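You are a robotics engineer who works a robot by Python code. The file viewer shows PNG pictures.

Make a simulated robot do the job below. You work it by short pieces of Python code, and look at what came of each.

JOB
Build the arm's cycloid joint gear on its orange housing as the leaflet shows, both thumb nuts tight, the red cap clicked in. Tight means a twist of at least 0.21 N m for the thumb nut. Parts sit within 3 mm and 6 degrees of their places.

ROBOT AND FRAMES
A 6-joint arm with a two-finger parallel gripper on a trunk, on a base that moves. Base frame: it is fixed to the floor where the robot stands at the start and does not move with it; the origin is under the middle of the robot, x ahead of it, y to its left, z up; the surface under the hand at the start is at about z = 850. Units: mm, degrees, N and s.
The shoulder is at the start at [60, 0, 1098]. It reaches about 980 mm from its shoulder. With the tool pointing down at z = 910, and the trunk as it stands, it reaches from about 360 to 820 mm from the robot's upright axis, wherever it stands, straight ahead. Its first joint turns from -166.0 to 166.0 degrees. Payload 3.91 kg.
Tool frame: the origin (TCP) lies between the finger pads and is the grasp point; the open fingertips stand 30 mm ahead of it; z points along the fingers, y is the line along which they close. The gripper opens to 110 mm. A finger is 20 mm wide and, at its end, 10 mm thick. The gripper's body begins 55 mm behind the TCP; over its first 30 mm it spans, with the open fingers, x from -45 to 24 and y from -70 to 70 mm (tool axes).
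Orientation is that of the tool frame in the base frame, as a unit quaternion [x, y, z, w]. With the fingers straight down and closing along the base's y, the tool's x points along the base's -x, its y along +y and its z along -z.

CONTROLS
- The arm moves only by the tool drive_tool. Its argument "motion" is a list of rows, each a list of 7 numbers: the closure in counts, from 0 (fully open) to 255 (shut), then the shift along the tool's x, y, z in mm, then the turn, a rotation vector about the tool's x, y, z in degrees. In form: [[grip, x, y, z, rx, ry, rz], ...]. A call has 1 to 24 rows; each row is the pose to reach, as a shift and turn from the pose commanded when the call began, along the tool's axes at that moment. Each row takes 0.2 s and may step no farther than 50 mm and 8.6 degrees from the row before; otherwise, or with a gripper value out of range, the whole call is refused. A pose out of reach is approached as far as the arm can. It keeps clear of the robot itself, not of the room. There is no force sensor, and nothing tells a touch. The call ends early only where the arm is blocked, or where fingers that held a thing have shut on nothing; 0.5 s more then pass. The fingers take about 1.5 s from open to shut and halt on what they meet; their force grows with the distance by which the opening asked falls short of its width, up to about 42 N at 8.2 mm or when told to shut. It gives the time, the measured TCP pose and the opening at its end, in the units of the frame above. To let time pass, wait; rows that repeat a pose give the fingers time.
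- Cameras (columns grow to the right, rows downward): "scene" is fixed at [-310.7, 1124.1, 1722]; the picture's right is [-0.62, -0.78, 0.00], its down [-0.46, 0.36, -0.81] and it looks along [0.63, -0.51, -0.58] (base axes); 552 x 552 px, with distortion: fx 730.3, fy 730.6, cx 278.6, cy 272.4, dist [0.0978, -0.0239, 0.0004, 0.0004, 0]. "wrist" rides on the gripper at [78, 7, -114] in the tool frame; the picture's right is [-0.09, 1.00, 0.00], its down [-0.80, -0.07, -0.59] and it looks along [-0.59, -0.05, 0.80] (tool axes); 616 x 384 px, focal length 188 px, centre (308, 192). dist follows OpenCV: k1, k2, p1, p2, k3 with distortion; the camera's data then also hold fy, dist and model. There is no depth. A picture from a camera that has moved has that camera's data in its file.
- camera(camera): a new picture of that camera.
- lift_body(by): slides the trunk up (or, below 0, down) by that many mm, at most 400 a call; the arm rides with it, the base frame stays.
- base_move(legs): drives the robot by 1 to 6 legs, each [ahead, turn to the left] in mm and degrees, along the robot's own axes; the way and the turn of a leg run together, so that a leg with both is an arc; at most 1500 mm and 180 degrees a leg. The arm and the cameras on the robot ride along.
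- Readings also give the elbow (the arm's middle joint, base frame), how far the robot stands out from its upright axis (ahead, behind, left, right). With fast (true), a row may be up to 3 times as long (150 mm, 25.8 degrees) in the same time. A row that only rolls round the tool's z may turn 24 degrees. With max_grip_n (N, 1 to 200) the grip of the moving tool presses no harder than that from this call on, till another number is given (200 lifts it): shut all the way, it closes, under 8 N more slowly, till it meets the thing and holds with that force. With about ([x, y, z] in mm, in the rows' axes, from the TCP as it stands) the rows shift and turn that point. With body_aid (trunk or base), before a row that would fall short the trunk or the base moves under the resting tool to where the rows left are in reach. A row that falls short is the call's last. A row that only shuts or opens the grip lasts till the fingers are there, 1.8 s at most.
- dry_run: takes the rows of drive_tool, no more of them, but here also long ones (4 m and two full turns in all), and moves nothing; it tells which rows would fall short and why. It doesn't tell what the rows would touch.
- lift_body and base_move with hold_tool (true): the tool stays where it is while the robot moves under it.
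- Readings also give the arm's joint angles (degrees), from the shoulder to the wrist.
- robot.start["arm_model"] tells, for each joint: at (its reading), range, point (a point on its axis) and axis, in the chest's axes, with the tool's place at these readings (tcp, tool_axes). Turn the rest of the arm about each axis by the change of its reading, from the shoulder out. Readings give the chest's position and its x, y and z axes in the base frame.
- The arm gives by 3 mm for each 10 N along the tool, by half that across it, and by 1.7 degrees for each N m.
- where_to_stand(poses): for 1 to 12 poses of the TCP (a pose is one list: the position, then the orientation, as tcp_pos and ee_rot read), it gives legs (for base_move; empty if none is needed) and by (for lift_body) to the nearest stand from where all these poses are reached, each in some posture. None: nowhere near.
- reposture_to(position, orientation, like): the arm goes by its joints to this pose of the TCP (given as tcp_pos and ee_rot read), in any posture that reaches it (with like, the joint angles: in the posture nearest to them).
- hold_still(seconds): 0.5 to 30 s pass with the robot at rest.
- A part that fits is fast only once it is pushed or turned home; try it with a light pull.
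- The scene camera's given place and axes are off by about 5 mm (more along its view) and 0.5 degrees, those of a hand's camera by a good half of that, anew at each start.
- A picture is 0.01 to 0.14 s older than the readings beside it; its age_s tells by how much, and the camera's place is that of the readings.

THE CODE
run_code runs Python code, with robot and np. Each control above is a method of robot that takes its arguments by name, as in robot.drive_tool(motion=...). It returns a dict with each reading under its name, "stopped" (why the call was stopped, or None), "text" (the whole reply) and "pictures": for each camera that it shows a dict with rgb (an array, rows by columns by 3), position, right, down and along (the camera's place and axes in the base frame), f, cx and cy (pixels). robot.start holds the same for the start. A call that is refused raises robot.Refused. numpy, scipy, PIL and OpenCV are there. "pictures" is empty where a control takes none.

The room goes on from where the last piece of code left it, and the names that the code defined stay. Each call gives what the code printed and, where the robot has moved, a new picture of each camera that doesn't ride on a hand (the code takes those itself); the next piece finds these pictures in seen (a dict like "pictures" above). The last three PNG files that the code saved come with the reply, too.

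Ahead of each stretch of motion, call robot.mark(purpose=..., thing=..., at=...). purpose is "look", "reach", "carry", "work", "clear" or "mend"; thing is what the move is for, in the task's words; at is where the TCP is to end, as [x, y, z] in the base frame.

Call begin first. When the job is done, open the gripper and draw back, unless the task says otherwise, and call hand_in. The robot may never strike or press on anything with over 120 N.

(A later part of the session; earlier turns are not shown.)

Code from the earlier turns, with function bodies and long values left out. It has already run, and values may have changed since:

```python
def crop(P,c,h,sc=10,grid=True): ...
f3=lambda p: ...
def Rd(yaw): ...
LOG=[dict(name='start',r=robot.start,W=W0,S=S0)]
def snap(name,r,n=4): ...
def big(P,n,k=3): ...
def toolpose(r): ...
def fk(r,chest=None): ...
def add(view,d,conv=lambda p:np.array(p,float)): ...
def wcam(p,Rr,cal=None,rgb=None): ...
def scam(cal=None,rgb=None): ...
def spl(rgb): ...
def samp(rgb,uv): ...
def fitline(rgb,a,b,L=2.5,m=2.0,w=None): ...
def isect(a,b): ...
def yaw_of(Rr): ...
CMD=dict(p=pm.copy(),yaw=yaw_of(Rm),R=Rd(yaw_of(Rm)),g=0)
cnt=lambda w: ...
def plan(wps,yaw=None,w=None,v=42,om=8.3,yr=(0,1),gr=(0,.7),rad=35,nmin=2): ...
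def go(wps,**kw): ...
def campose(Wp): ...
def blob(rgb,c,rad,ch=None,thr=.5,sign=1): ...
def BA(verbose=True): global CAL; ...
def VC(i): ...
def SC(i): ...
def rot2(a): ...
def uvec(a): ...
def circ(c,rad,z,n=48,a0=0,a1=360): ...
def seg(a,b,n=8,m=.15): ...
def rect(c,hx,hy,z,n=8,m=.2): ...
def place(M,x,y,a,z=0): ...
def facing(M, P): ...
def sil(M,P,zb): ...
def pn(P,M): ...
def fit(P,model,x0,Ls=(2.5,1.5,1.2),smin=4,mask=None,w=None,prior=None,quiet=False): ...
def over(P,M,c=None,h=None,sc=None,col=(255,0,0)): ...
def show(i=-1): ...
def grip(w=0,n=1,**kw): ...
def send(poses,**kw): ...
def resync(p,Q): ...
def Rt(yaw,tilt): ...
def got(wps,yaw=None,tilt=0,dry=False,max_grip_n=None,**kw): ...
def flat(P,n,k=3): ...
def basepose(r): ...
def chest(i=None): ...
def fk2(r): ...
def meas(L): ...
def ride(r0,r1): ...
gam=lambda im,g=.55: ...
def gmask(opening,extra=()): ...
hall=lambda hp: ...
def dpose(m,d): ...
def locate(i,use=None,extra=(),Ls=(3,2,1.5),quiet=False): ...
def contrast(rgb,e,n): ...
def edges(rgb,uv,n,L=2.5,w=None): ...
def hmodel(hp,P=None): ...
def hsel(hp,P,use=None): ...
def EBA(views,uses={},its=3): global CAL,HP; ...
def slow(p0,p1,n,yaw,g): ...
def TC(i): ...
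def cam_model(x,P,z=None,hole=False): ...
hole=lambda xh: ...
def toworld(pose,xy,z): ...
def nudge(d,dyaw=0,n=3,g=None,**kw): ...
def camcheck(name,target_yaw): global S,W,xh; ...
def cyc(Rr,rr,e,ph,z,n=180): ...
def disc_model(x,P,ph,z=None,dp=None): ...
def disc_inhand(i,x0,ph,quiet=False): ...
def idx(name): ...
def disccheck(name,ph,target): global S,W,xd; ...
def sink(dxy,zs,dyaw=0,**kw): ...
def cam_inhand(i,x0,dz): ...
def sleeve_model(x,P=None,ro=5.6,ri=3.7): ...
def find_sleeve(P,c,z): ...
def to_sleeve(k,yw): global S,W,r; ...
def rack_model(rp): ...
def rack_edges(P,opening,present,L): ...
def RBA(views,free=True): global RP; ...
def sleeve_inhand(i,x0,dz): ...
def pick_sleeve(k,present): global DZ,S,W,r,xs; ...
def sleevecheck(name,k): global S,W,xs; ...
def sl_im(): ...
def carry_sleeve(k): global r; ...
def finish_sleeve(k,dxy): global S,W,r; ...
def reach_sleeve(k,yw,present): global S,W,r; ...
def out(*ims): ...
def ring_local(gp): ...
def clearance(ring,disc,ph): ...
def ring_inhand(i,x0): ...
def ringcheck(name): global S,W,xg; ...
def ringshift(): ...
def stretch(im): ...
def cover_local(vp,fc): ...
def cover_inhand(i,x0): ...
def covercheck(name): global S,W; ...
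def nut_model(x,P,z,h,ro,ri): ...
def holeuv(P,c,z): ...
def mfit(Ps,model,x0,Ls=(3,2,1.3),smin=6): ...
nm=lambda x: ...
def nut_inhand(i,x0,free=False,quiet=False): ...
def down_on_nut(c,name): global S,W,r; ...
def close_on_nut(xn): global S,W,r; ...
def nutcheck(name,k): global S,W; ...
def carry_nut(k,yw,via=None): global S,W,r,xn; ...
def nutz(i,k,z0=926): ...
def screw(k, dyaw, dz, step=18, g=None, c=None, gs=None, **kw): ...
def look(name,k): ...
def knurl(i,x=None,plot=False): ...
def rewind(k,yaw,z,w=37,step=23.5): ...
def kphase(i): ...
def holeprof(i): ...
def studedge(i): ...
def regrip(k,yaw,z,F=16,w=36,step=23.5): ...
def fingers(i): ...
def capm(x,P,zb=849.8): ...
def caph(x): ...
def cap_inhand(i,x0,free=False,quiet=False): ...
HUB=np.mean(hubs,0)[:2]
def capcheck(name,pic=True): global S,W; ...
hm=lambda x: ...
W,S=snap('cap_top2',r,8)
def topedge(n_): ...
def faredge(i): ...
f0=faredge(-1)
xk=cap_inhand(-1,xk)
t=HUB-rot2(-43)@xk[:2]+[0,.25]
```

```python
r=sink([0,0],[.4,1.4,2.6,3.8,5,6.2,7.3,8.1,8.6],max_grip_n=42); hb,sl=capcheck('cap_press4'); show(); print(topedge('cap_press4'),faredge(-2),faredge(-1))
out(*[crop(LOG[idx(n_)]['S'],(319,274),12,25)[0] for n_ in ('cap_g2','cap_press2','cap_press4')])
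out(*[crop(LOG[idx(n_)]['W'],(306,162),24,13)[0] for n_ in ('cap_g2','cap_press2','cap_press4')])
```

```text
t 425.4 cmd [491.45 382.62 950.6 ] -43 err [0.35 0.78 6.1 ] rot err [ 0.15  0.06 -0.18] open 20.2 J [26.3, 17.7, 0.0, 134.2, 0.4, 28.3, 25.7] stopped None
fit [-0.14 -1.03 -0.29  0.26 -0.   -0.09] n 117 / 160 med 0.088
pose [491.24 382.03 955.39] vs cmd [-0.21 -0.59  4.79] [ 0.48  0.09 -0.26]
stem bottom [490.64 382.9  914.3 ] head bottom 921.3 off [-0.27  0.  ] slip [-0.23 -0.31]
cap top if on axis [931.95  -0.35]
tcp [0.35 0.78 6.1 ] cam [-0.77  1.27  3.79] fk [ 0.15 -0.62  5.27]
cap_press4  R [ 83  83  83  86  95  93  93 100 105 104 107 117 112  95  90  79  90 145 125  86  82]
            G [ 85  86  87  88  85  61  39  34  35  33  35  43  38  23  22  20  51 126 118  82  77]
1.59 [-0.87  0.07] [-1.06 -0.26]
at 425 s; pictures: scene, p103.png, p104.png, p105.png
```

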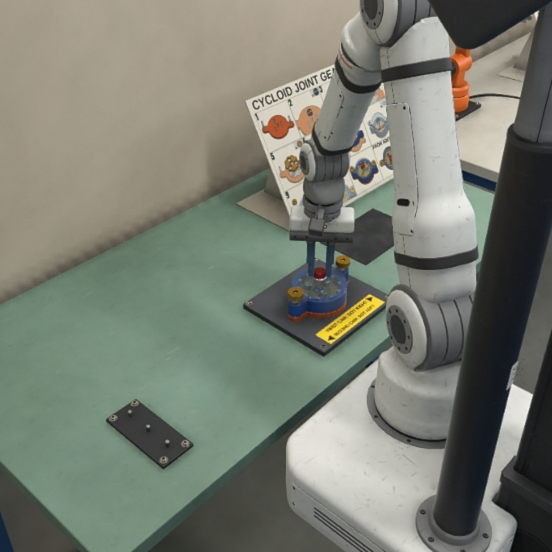

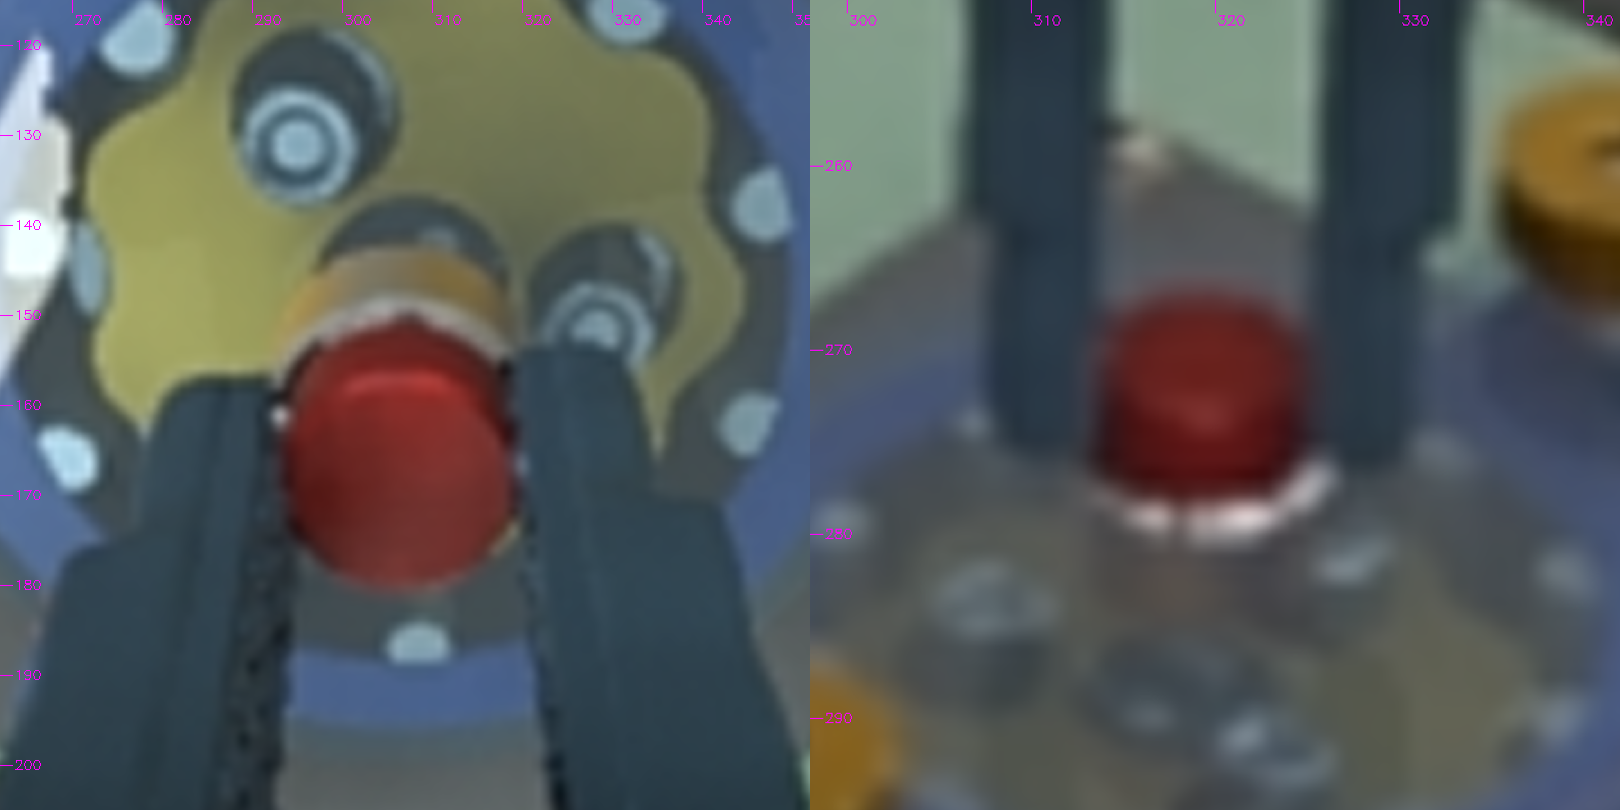

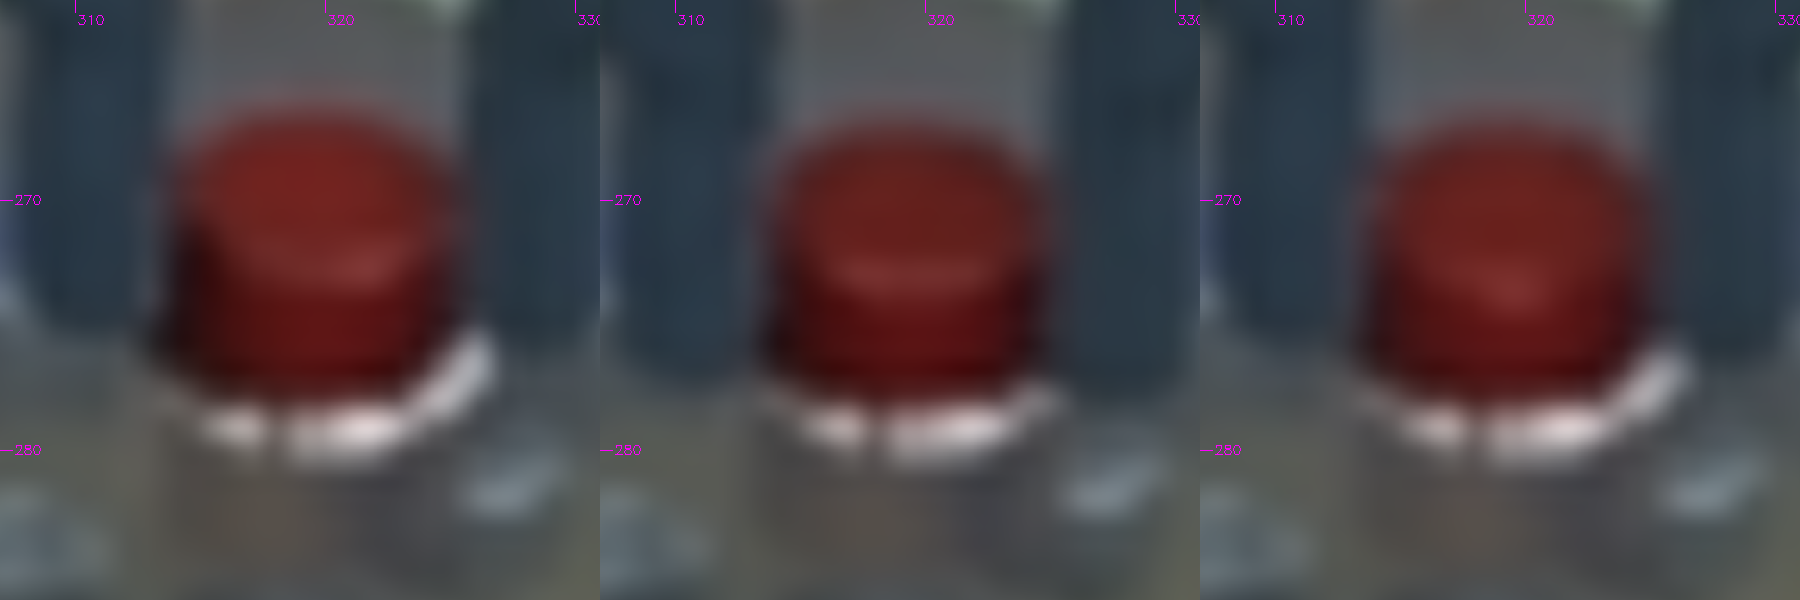

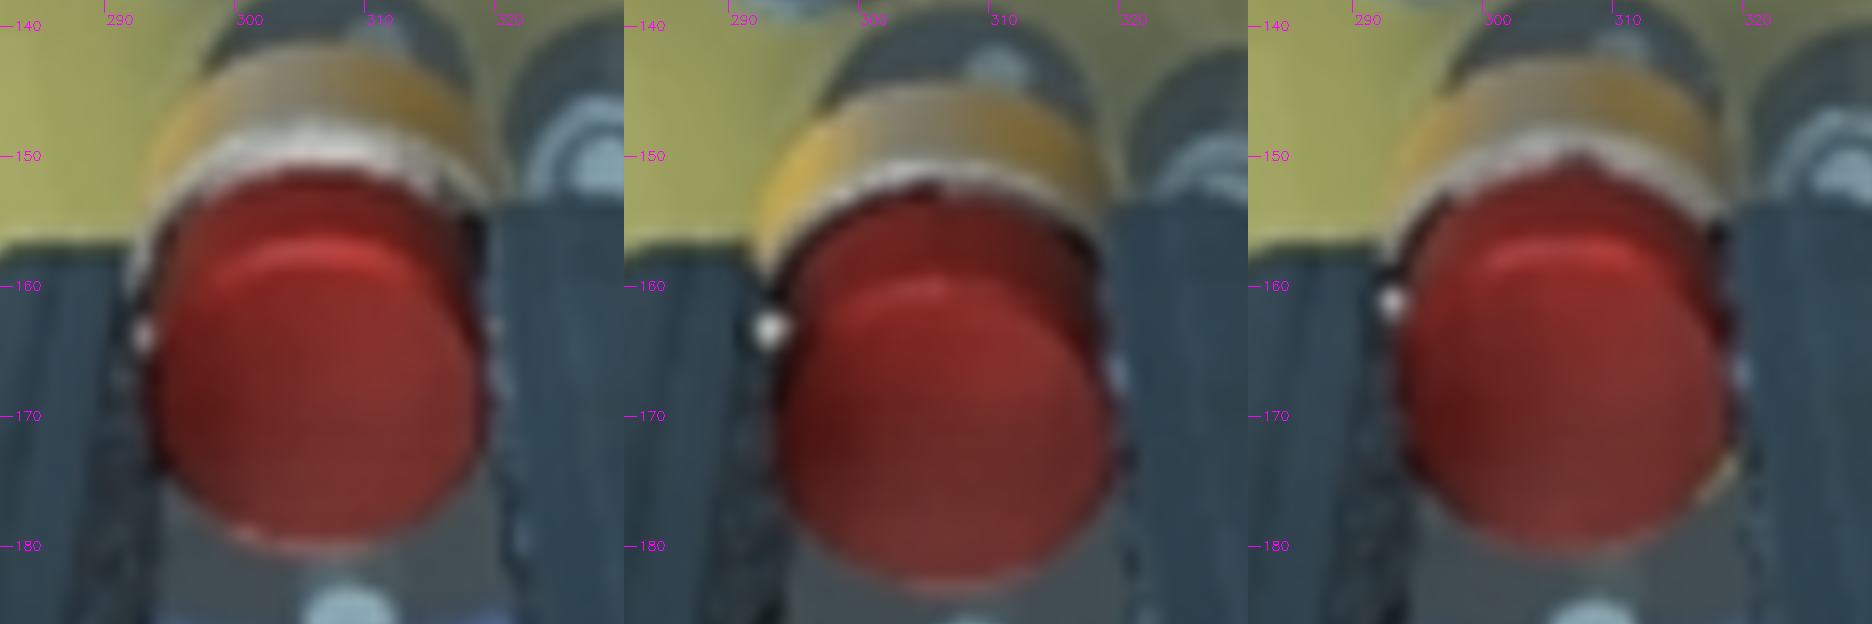

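```python
r=sink([0,0],[1.5,3.5,5.3,6.3,6.3,4.5,1.8,-.8,-2.2,-2.7]); hb,sl=capcheck('cap_ease4',False); print(topedge('cap_ease4'),faredge(-1))
r=grip(27); hb,sl=capcheck('cap_rel4'); print(topedge('cap_rel4'))
def fingers2(i):
    res=[]
    for (u0,u1,v0,v1) in ((272,281,164,170),(332,340,162,168)):
        us=np.arange(u0,u1,.05); e=[]
        for v in range(v0,v1):
            p=samp(LOG[i]['W']['rgb'],np.c_[us,0*us+v]); g=np.abs(np.gradient(p[:,0])); j=g.argmax(); k=slice(max(0,j-25),j+26); w=g[k]**2
            e.append((us[k]*w).sum()/w.sum())
        res.append(np.mean(e))
    return round((res[1]-res[0])/1.2,2)
for n_ in ('cap_3','cap_press1','cap_in2','cap_press2','cap_soft','cap_pull2','cap_in3','cap_g2','cap_pull3','cap_in4','cap_press4'): print(n_,fingers2(idx(n_)),LOG[idx(n_)]['r']['opening'])
out(*[crop(LOG[idx(n_)]['S'],(319,274),12,25)[0] for n_ in ('cap_rel','cap_ease4','cap_rel4')])
out(*[crop(LOG[idx(n_)]['W'],(306,162),24,13)[0] for n_ in ('cap_rel','cap_ease4','cap_rel4')])
```

```text
t 427.6 cmd [491.45 382.62 953.3 ] -43 err [0.45 0.68 3.3 ] rot err [ 0.11 -0.04 -0.18] open 20.2 J [26.3, 17.4, 0.0, 134.4, 0.3, 28.1, 25.9] stopped None
fit [-0.3  -1.37 -0.56  0.34 -0.02 -0.11] n 116 / 160 med 0.12
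pose [491.21 381.89 955.4 ] vs cmd [-0.23 -0.73  2.1 ] [ 0.44 -0.08 -0.32]
stem bottom [490.74 382.74 914.31] head bottom 921.31 off [-0.17 -0.16] slip [-0.13  0.03]
cap top if on axis [932.3   -0.19]
cap_ease4   R [ 82  83  84  86  95  94  94 102 105 104 107 118 104  93  91  80  90 145 125  85  81]
            G [ 85  86  87  88  86  62  39  34  34  33  35  46  32  22  22  20  50 125 118  82  78]
1.62 [-1.07  0.27]
t 428.4 cmd [491.45 382.62 953.3 ] -43 err [-0.35 -0.02 -0.4 ] rot err [ 0.11 -0.04 -0.18] open 27.6 J [26.2, 17.6, 0.0, 134.5, 0.2, 27.8, 26.0] stopped None
fit [-0.49 -1.17  0.2   0.22 -0.05 -0.11] n 114 / 160 med 0.122
pose [490.72 382.3  953.99] vs cmd [-0.73 -0.33  0.69] [ 0.32 -0.15 -0.29]
stem bottom [490.29 383.06 912.89] head bottom 919.89 off [-0.62  0.16] slip [1.12 0.08]
cap top if on axis [932.16  -0.29]
cap_rel4    R [ 82  84  85  87  98 105 108 117 121 119 121 132 111  95  93  83  93 147 126  86  81]
            G [ 85  86  88  88  85  65  44  39  39  37  39  53  35  22  23  22  50 125 118  82  77]
1.59
cap_3 51.63 21.0
cap_press1 50.68 20.3
cap_in2 50.75 20.8
cap_press2 49.82 20.5
cap_soft 51.48 21.3
cap_pull2 52.0 21.4
cap_in3 50.8 21.0
cap_g2 50.78 21.2
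cap_pull3 50.82 21.5
cap_in4 50.94 21.4
cap_press4 51.47 20.2
at 428 s; pictures: scene, p106.png, p107.png, p108.png
```

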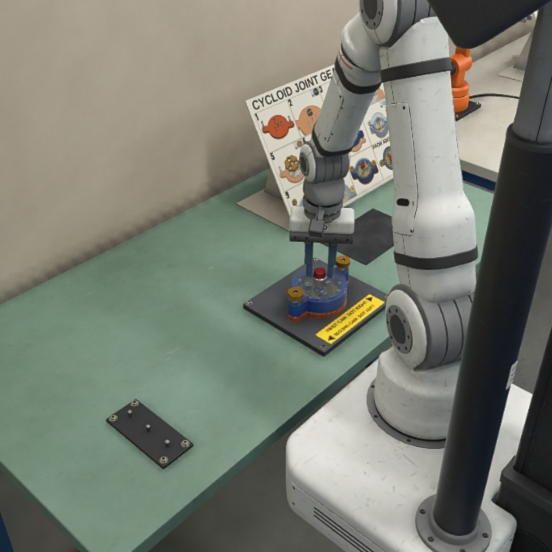

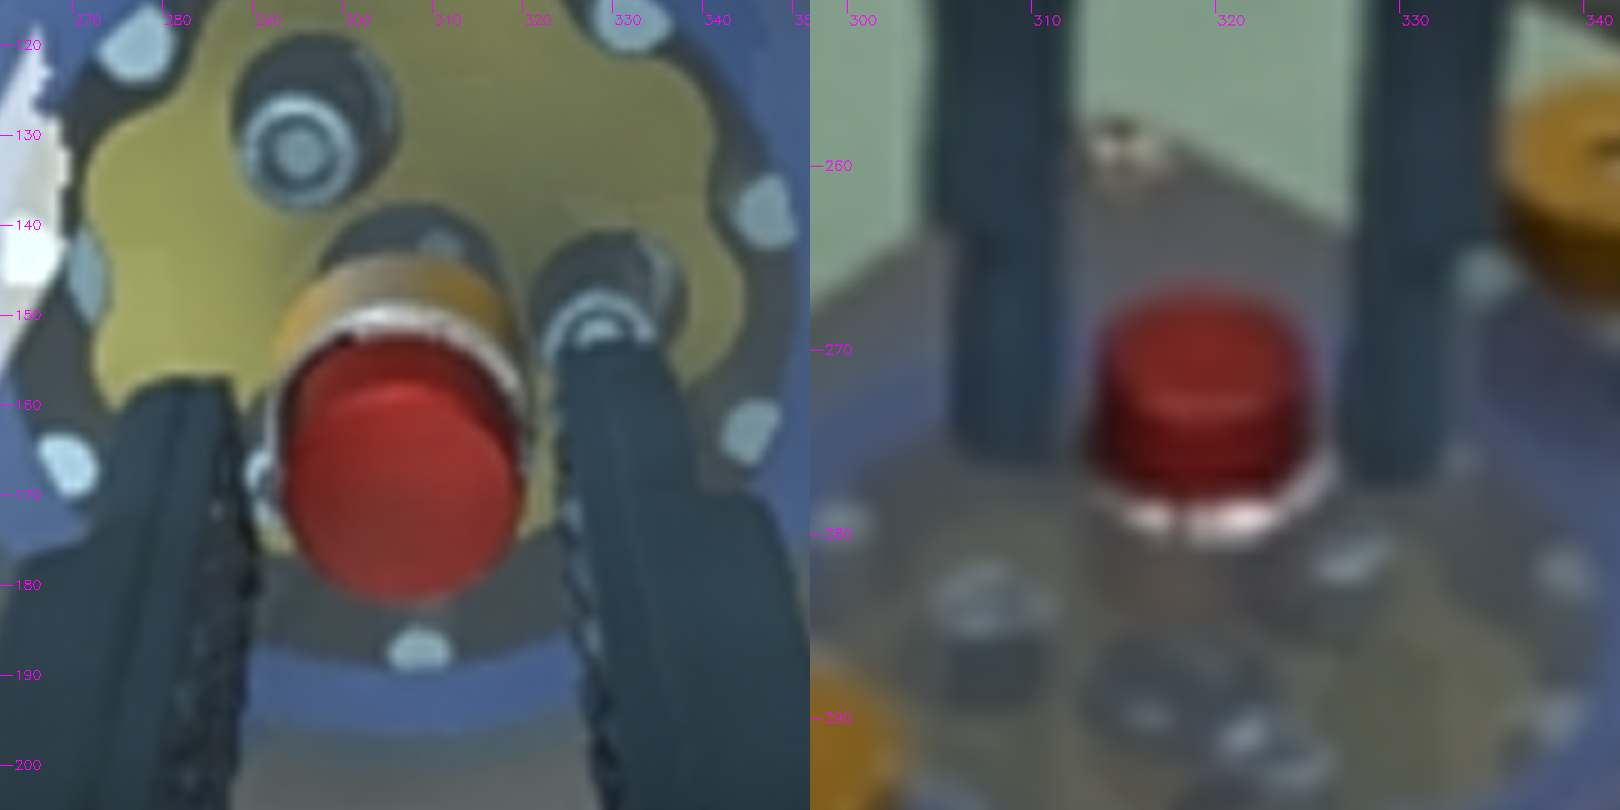

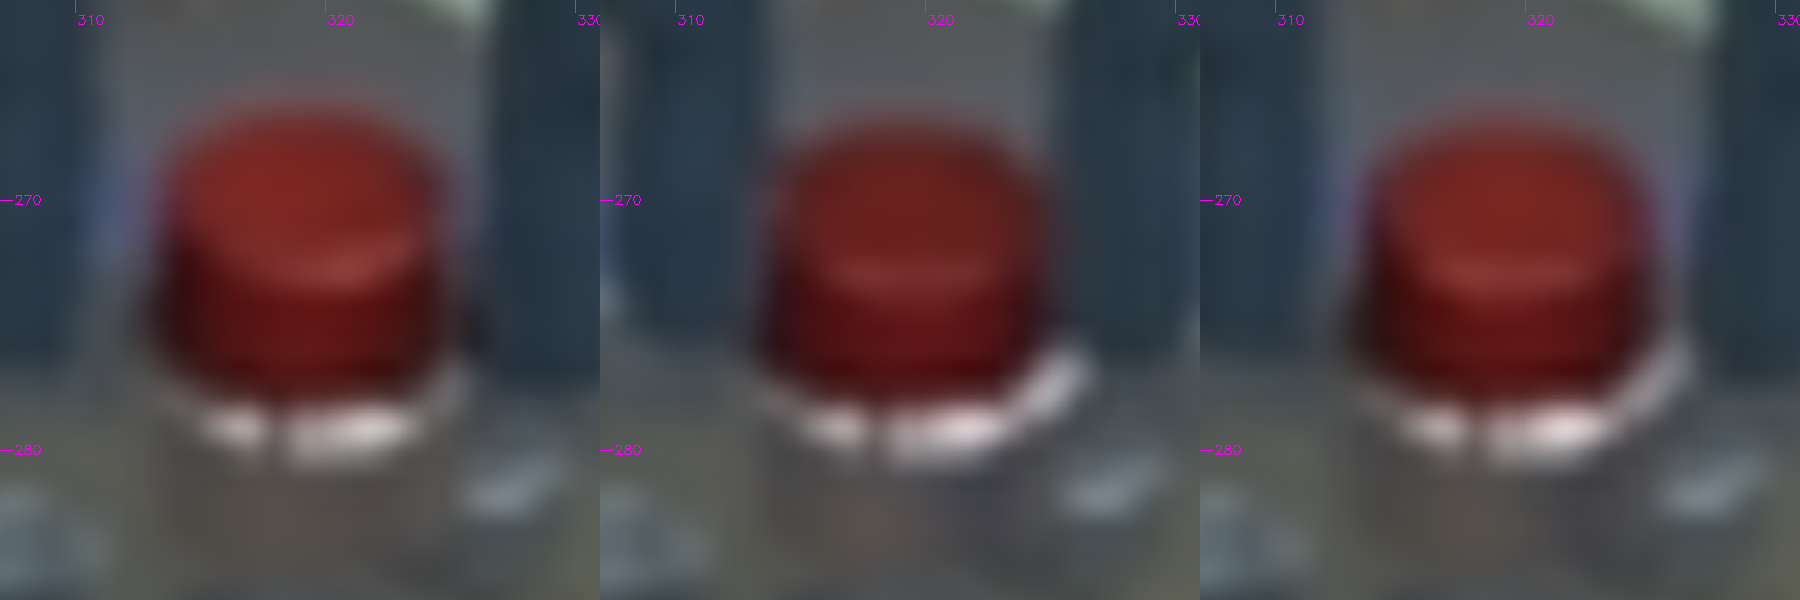

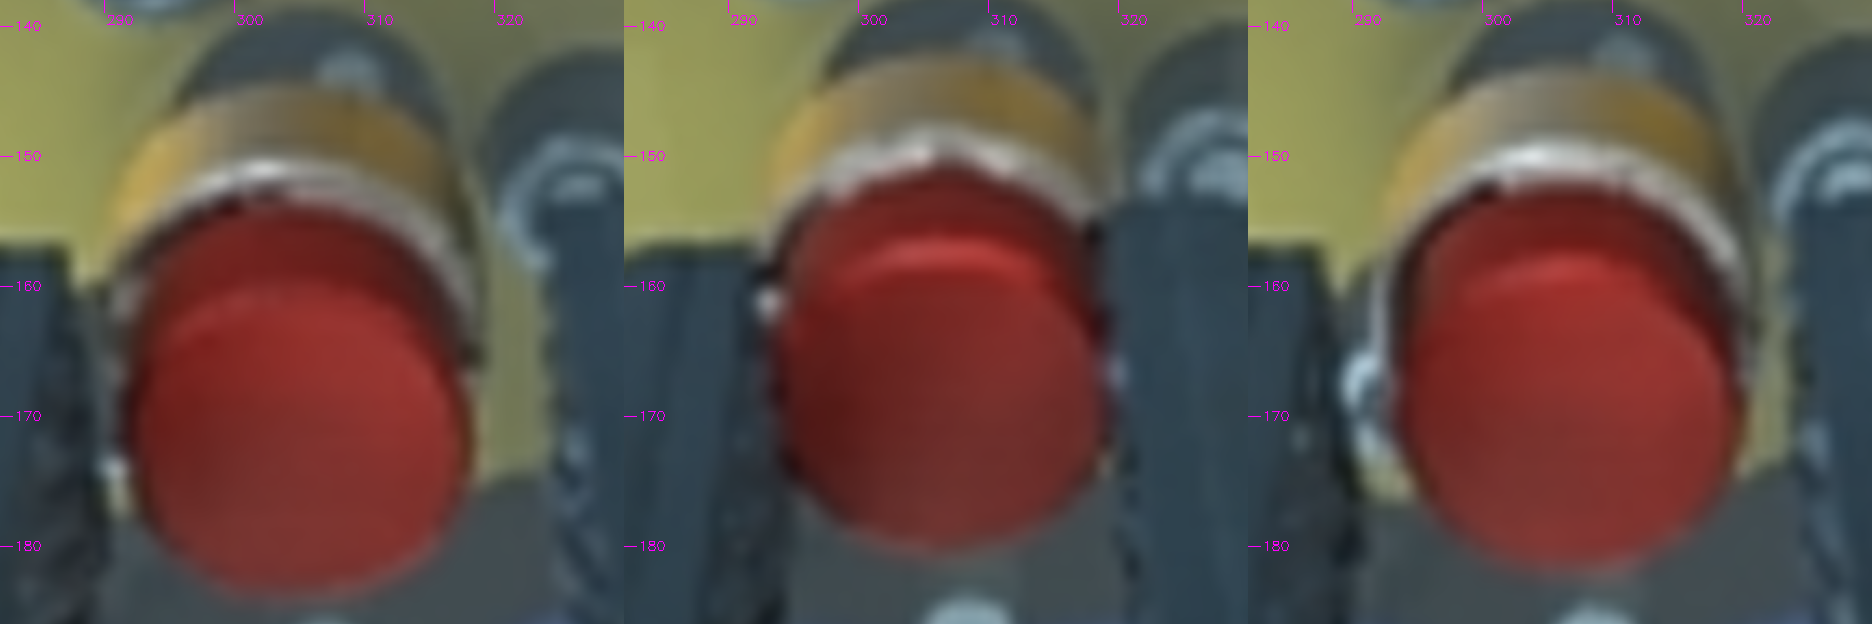

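```python
r=send([(CMD['p']+[-.15,.15,0],-43,255)],max_grip_n=1); hb,sl=capcheck('cap_g5',False); print(topedge('cap_g5'),faredge(-1))
if r['opening']<22.3:
    r=sink([0,0],[-.4,-.9,-1.4,-1.8,-2.0]); hb,sl=capcheck('cap_pull5'); show(); print(topedge('cap_pull5'),faredge(-1))
    out(*[crop(LOG[idx(n_)]['S'],(319,274),12,25)[0] for n_ in ('cap_rel4','cap_g5','cap_pull5')])
    out(*[crop(LOG[idx(n_)]['W'],(306,162),24,13)[0] for n_ in ('cap_rel4','cap_g5','cap_pull5')])
```

```text
t 429.2 cmd [491.3  382.77 953.3 ] -43 err [-0.1  -0.17 -0.3 ] rot err [ 0.11 -0.04 -0.18] open 21.0 J [26.2, 17.6, 0.0, 134.5, 0.2, 27.8, 26.0] stopped None
fit [-0.36 -1.16  0.25  0.21 -0.05 -0.05] n 115 / 160 med 0.121
pose [490.95 382.28 954.07] vs cmd [-0.35 -0.49  0.77] [ 0.31 -0.14 -0.23]
stem bottom [490.51 383.03 912.98] head bottom 919.98 off [-0.39  0.13] slip [ 0.86 -0.2 ]
cap top if on axis [932.07  -0.46]
cap_g5      R [ 82  84  84  86  95  96  96 104 109 108 110 121 102  89  87  77  90 144 125  85  81]
            G [ 85  86  87  88  85  62  39  34  35  33  37  50  33  21  21  20  50 124 118  82  77]
1.58 [ 0.2  -0.29]
t 430.7 cmd [491.3  382.77 955.3 ] -43 err [ 0.   -0.17 -2.3 ] rot err [ 0.11 -0.04 -0.18] open 21.0 J [26.2, 17.6, 0.0, 134.5, 0.2, 27.9, 26.0] stopped None
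fit [-0.37 -0.99  0.31  0.09 -0.08 -0.09] n 115 / 160 med 0.122
pose [490.92 382.5  954.11] vs cmd [-0.38 -0.28 -1.19] [ 0.2  -0.12 -0.27]
stem bottom [490.46 383.17 913.01] head bottom 920.01 off [-0.45  0.27] slip [ 0.86 -0.2 ]
cap top if on axis [931.88  -0.34]
tcp [ 0.   -0.17 -2.3 ] cam [-0.11  1.56 -2.08] fk [ 0.07  0.77 -0.11]
cap_pull5   R [ 82  84  84  87  96  96  97 105 109 108 109 122 102  92  92  81  92 145 125  86  82]
            G [ 85  86  87  88  86  62  40  35  35  33  37  50  31  22  23  21  51 125 118  82  77]
1.6 [ 0.22 -0.32]
at 431 s; pictures: scene, p109.png, p110.png, p111.png
```

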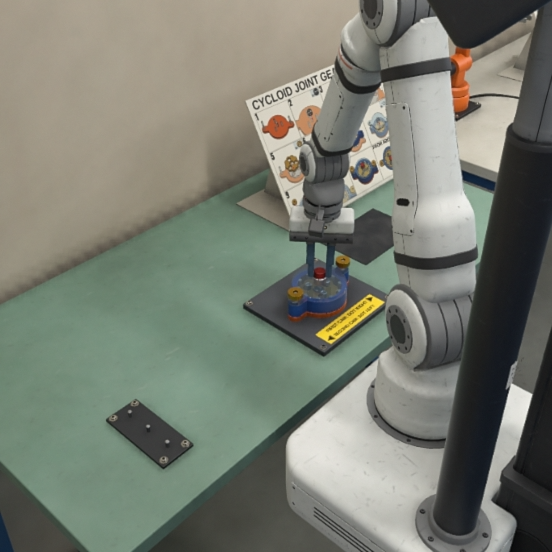

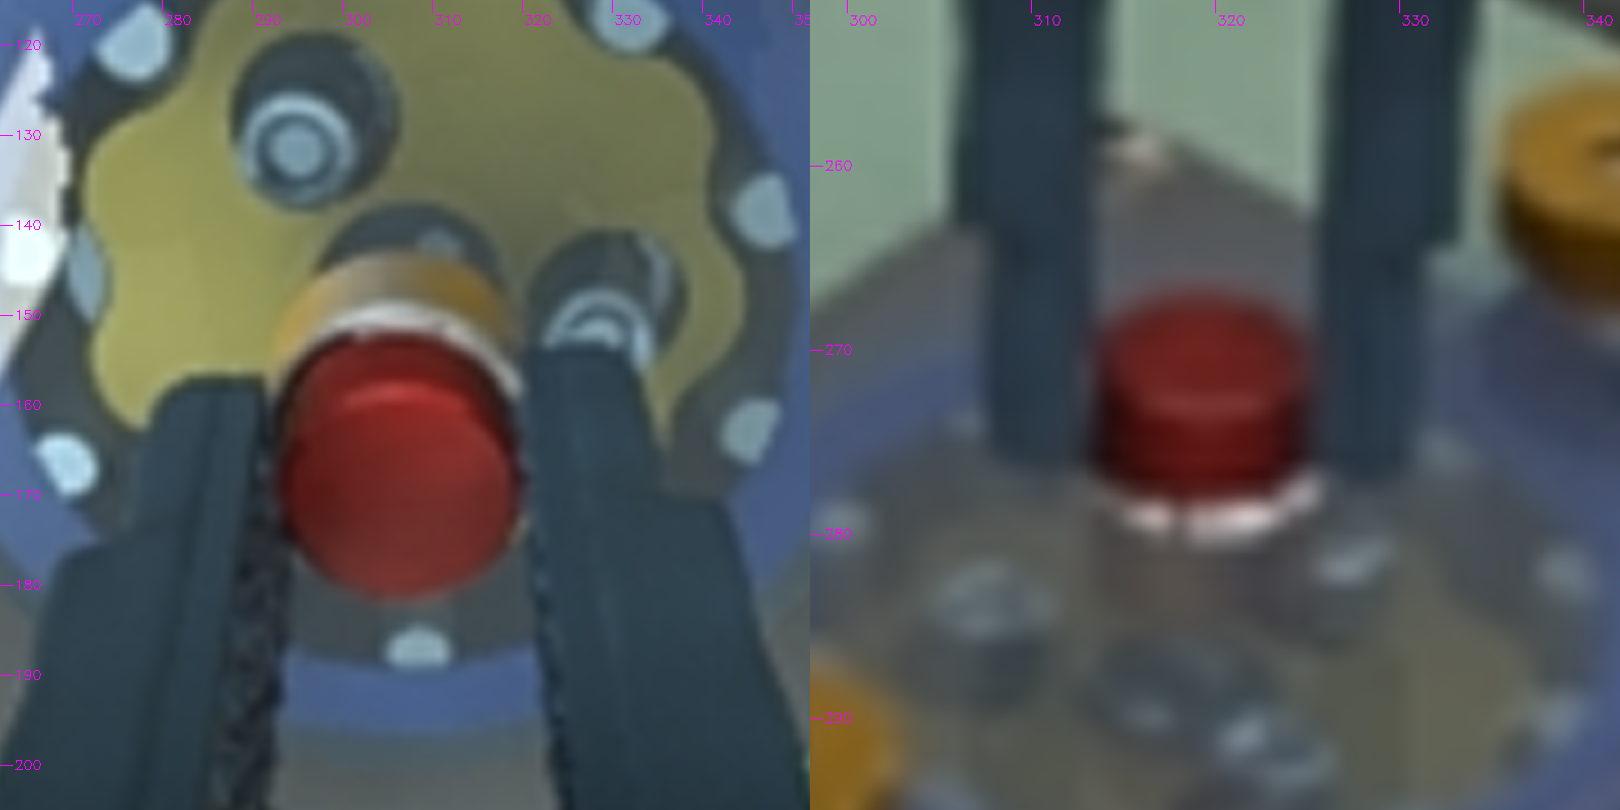

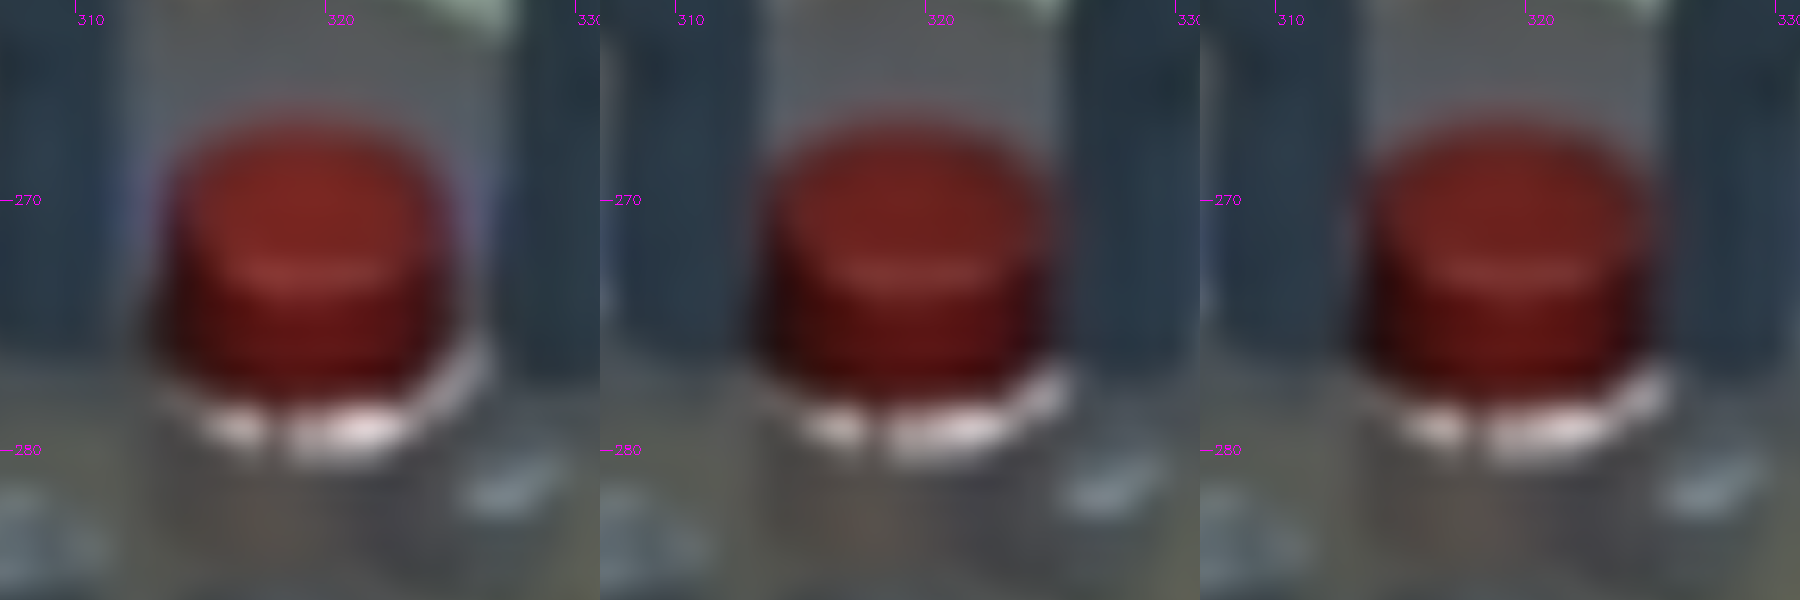

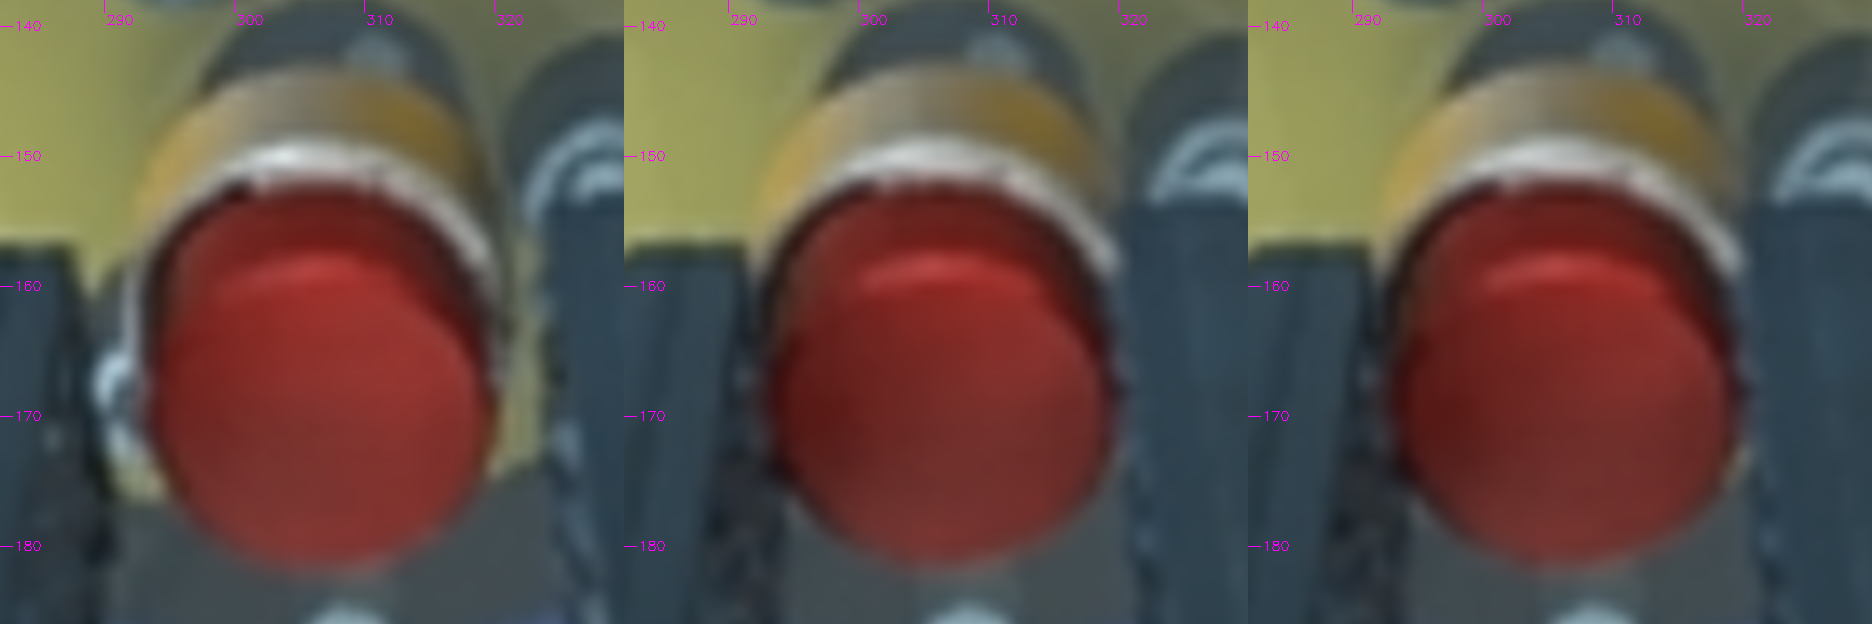

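```python
r=sink([0,0],[-.35,-.7,-1.0]); hb,sl=capcheck('cap_pull6'); show(); print(topedge('cap_pull6'),faredge(-1))
out(*[crop(LOG[idx(n_)]['S'],(319,274),12,25)[0] for n_ in ('cap_g5','cap_pull5','cap_pull6')])
out(*[crop(LOG[idx(n_)]['W'],(306,162),24,13)[0] for n_ in ('cap_g5','cap_pull5','cap_pull6')])
```

```text
t 432.5 cmd [491.3  382.77 956.3 ] -43 err [-0.4  -0.17 -1.1 ] rot err [ 0.11 -0.04 -0.18] open 21.0 J [26.2, 17.4, 0.0, 134.3, 0.2, 28.3, 26.0] stopped None
fit [-0.1  -1.18  0.49  0.18 -0.06 -0.14] n 115 / 160 med 0.126
pose [491.51 382.15 956.03] vs cmd [ 0.21 -0.62 -0.27] [ 0.25 -0.06 -0.34]
stem bottom [491.01 382.86 914.93] head bottom 921.93 off [ 0.11 -0.04] slip [ 0.16 -0.05]
cap top if on axis [933.62  -0.02]
tcp [-0.4  -0.17 -1.1 ] cam [ 0.43  1.19 -2.21] fk [0.64 0.5  1.02]
cap_pull6   R [ 82  83  85  91 103 100 108 111 110 109 125 120 101  97  93  79  81 139 126  87  83]
            G [ 85  85  87  87  78  48  37  35  34  34  47  42  25  23  24  24  47 125 120  83  78]
1.16 [-0.71 -0.17]
at 433 s; pictures: scene, p112.png, p113.png, p114.png
```

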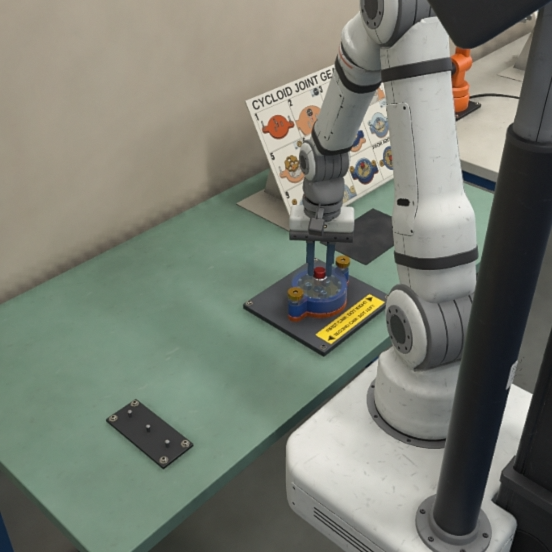

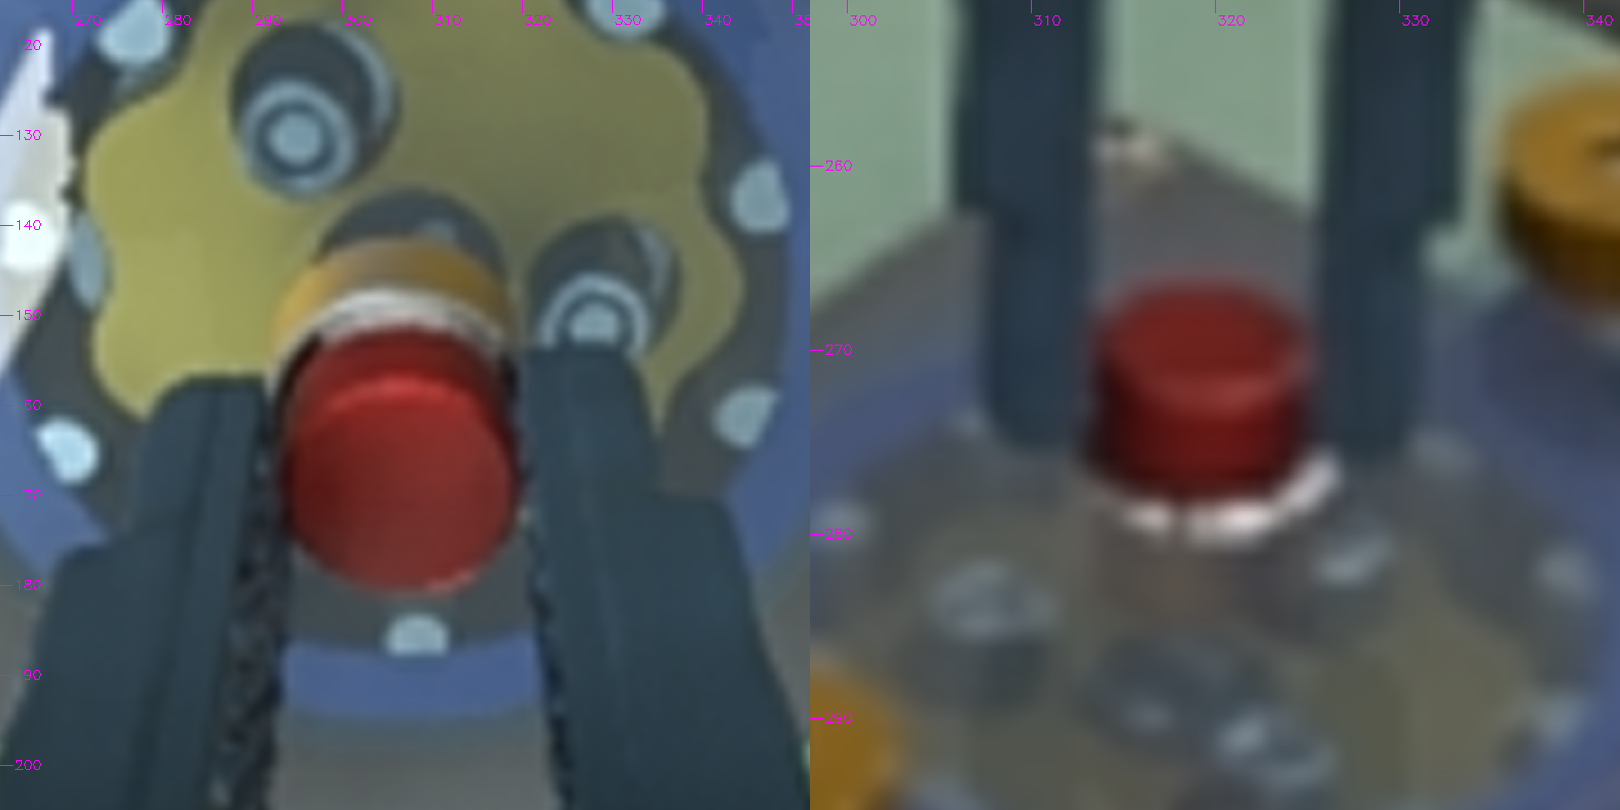

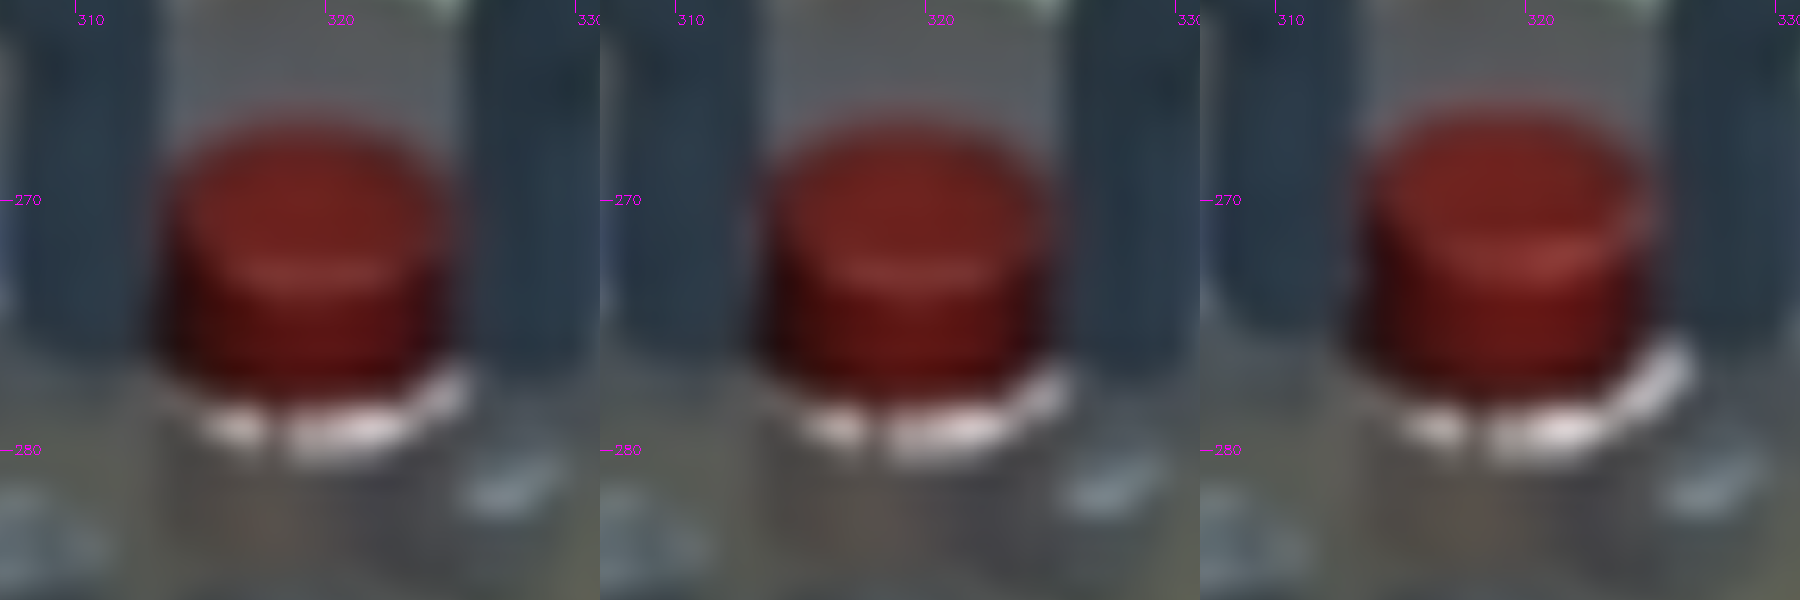

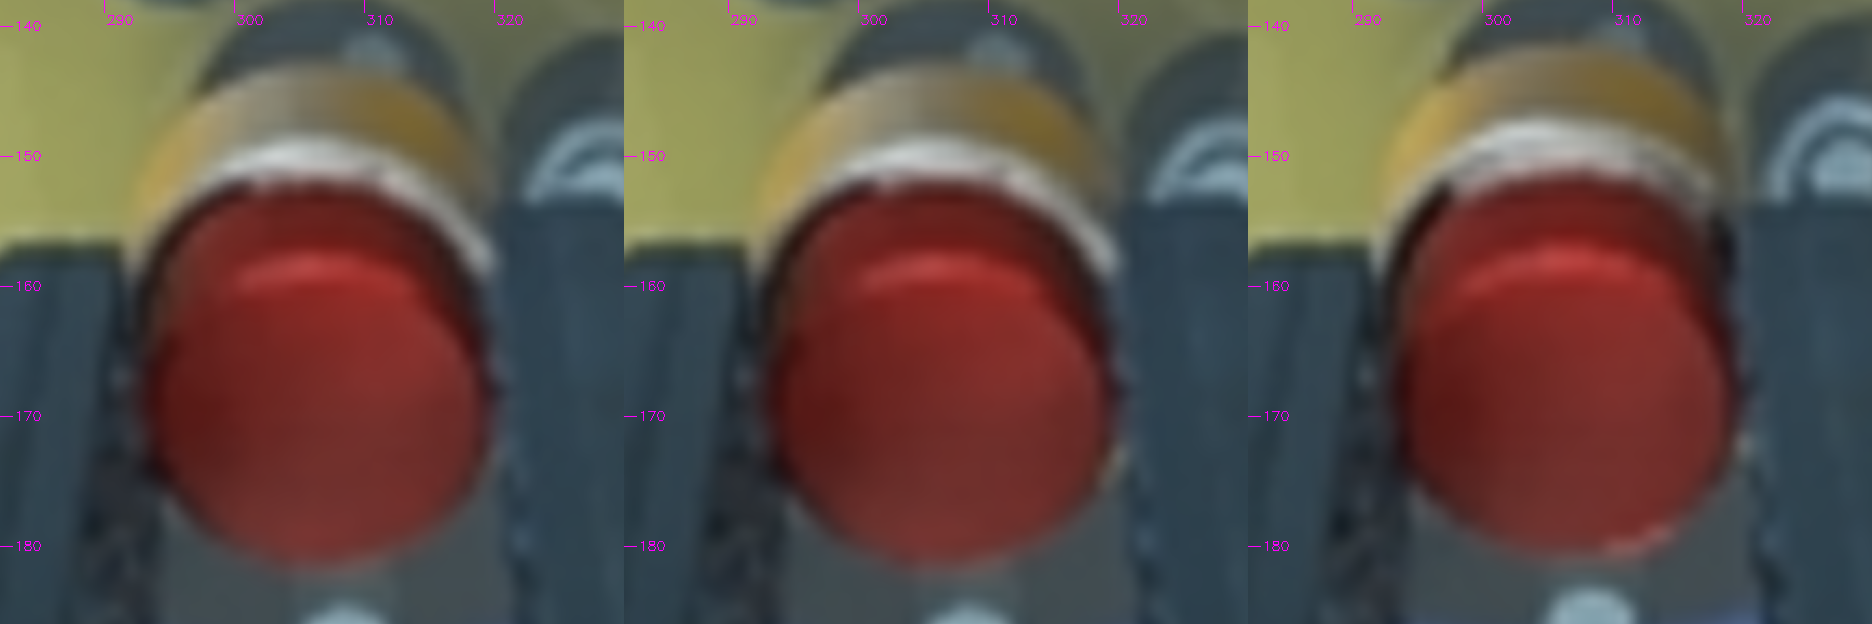

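```python
robot.mark(purpose='work',thing='red cap',at=[*HUB,990])
xk=np.array([-.7,0,-22.4])
r=sink([0,0],[-.5,-5,-14,-23,-30,-33.5],max_grip_n=10); hb,sl=capcheck('cap_clear3'); show()
xk=cap_inhand(-1,xk); print(xk, cap_inhand(-1,xk,True))
robot.mark(purpose='work',thing='red cap',at=[*HUB,954.8])
r=sink([0,0],[.4,.9,1.4,1.8,2.0]); hb,sl=capcheck('cap_clear3b',False); show()
print('moved',LOG[-1]['pose'][0]-LOG[-2]['pose'][0])
```

```text
t 434.0 cmd [491.3  382.77 989.8 ] -43 err [0.5  1.93 1.9 ] rot err [ 0.11 -0.04 -0.18] open 21.1 J [26.0, 12.6, 0.0, 133.1, 0.1, 34.3, 26.3] stopped None
fit [ 0.13 -0.96 -0.65  0.07 -0.   -0.16] n 132 / 160 med 0.152
pose [491.89 383.91 990.93] vs cmd [0.59 1.14 1.13] [ 0.13 -0.01 -0.35]
stem bottom [491.39 384.49 950.33] head bottom 957.33 off [0.48 1.59] slip [-0.24 -0.13]
cap top if on axis [966.85   1.36]
tcp [0.5  1.93 1.9 ] cam [0.11 2.53 0.75] fk [0.67 1.73 2.68]
fit [-0.94 -0.13] n 48 / 80 med 0.219
fit [  0.34  -0.13 -24.66] n 48 / 80 med 0.116
[ -0.94  -0.13 -22.4 ] [  0.34  -0.13 -24.66]
t 435.3 cmd [491.3  382.77 987.8 ] -43 err [-0.5   1.03  0.2 ] rot err [ 0.11 -0.04 -0.18] open 21.1 J [26.2, 13.0, 0.0, 133.2, 0.1, 33.7, 26.1] stopped None
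fit [ 0.67 -1.21 -0.62  0.08 -0.03 -0.15] n 131 / 160 med 0.134
pose [491.57 382.89 988.1 ] vs cmd [0.27 0.11 0.3 ] [ 0.18 -0.07 -0.34]
stem bottom [490.85 383.56 947.5 ] head bottom 954.5 off [-0.06  0.66] slip [0.02 0.05]
cap top if on axis [964.81   0.46]
tcp [-0.5   1.03  0.2 ] cam [-1.5   2.66  0.63] fk [0.63 0.36 1.8 ]
moved [-0.32 -1.03 -2.83]
at 435 s; pictures: scene, p115.png
```

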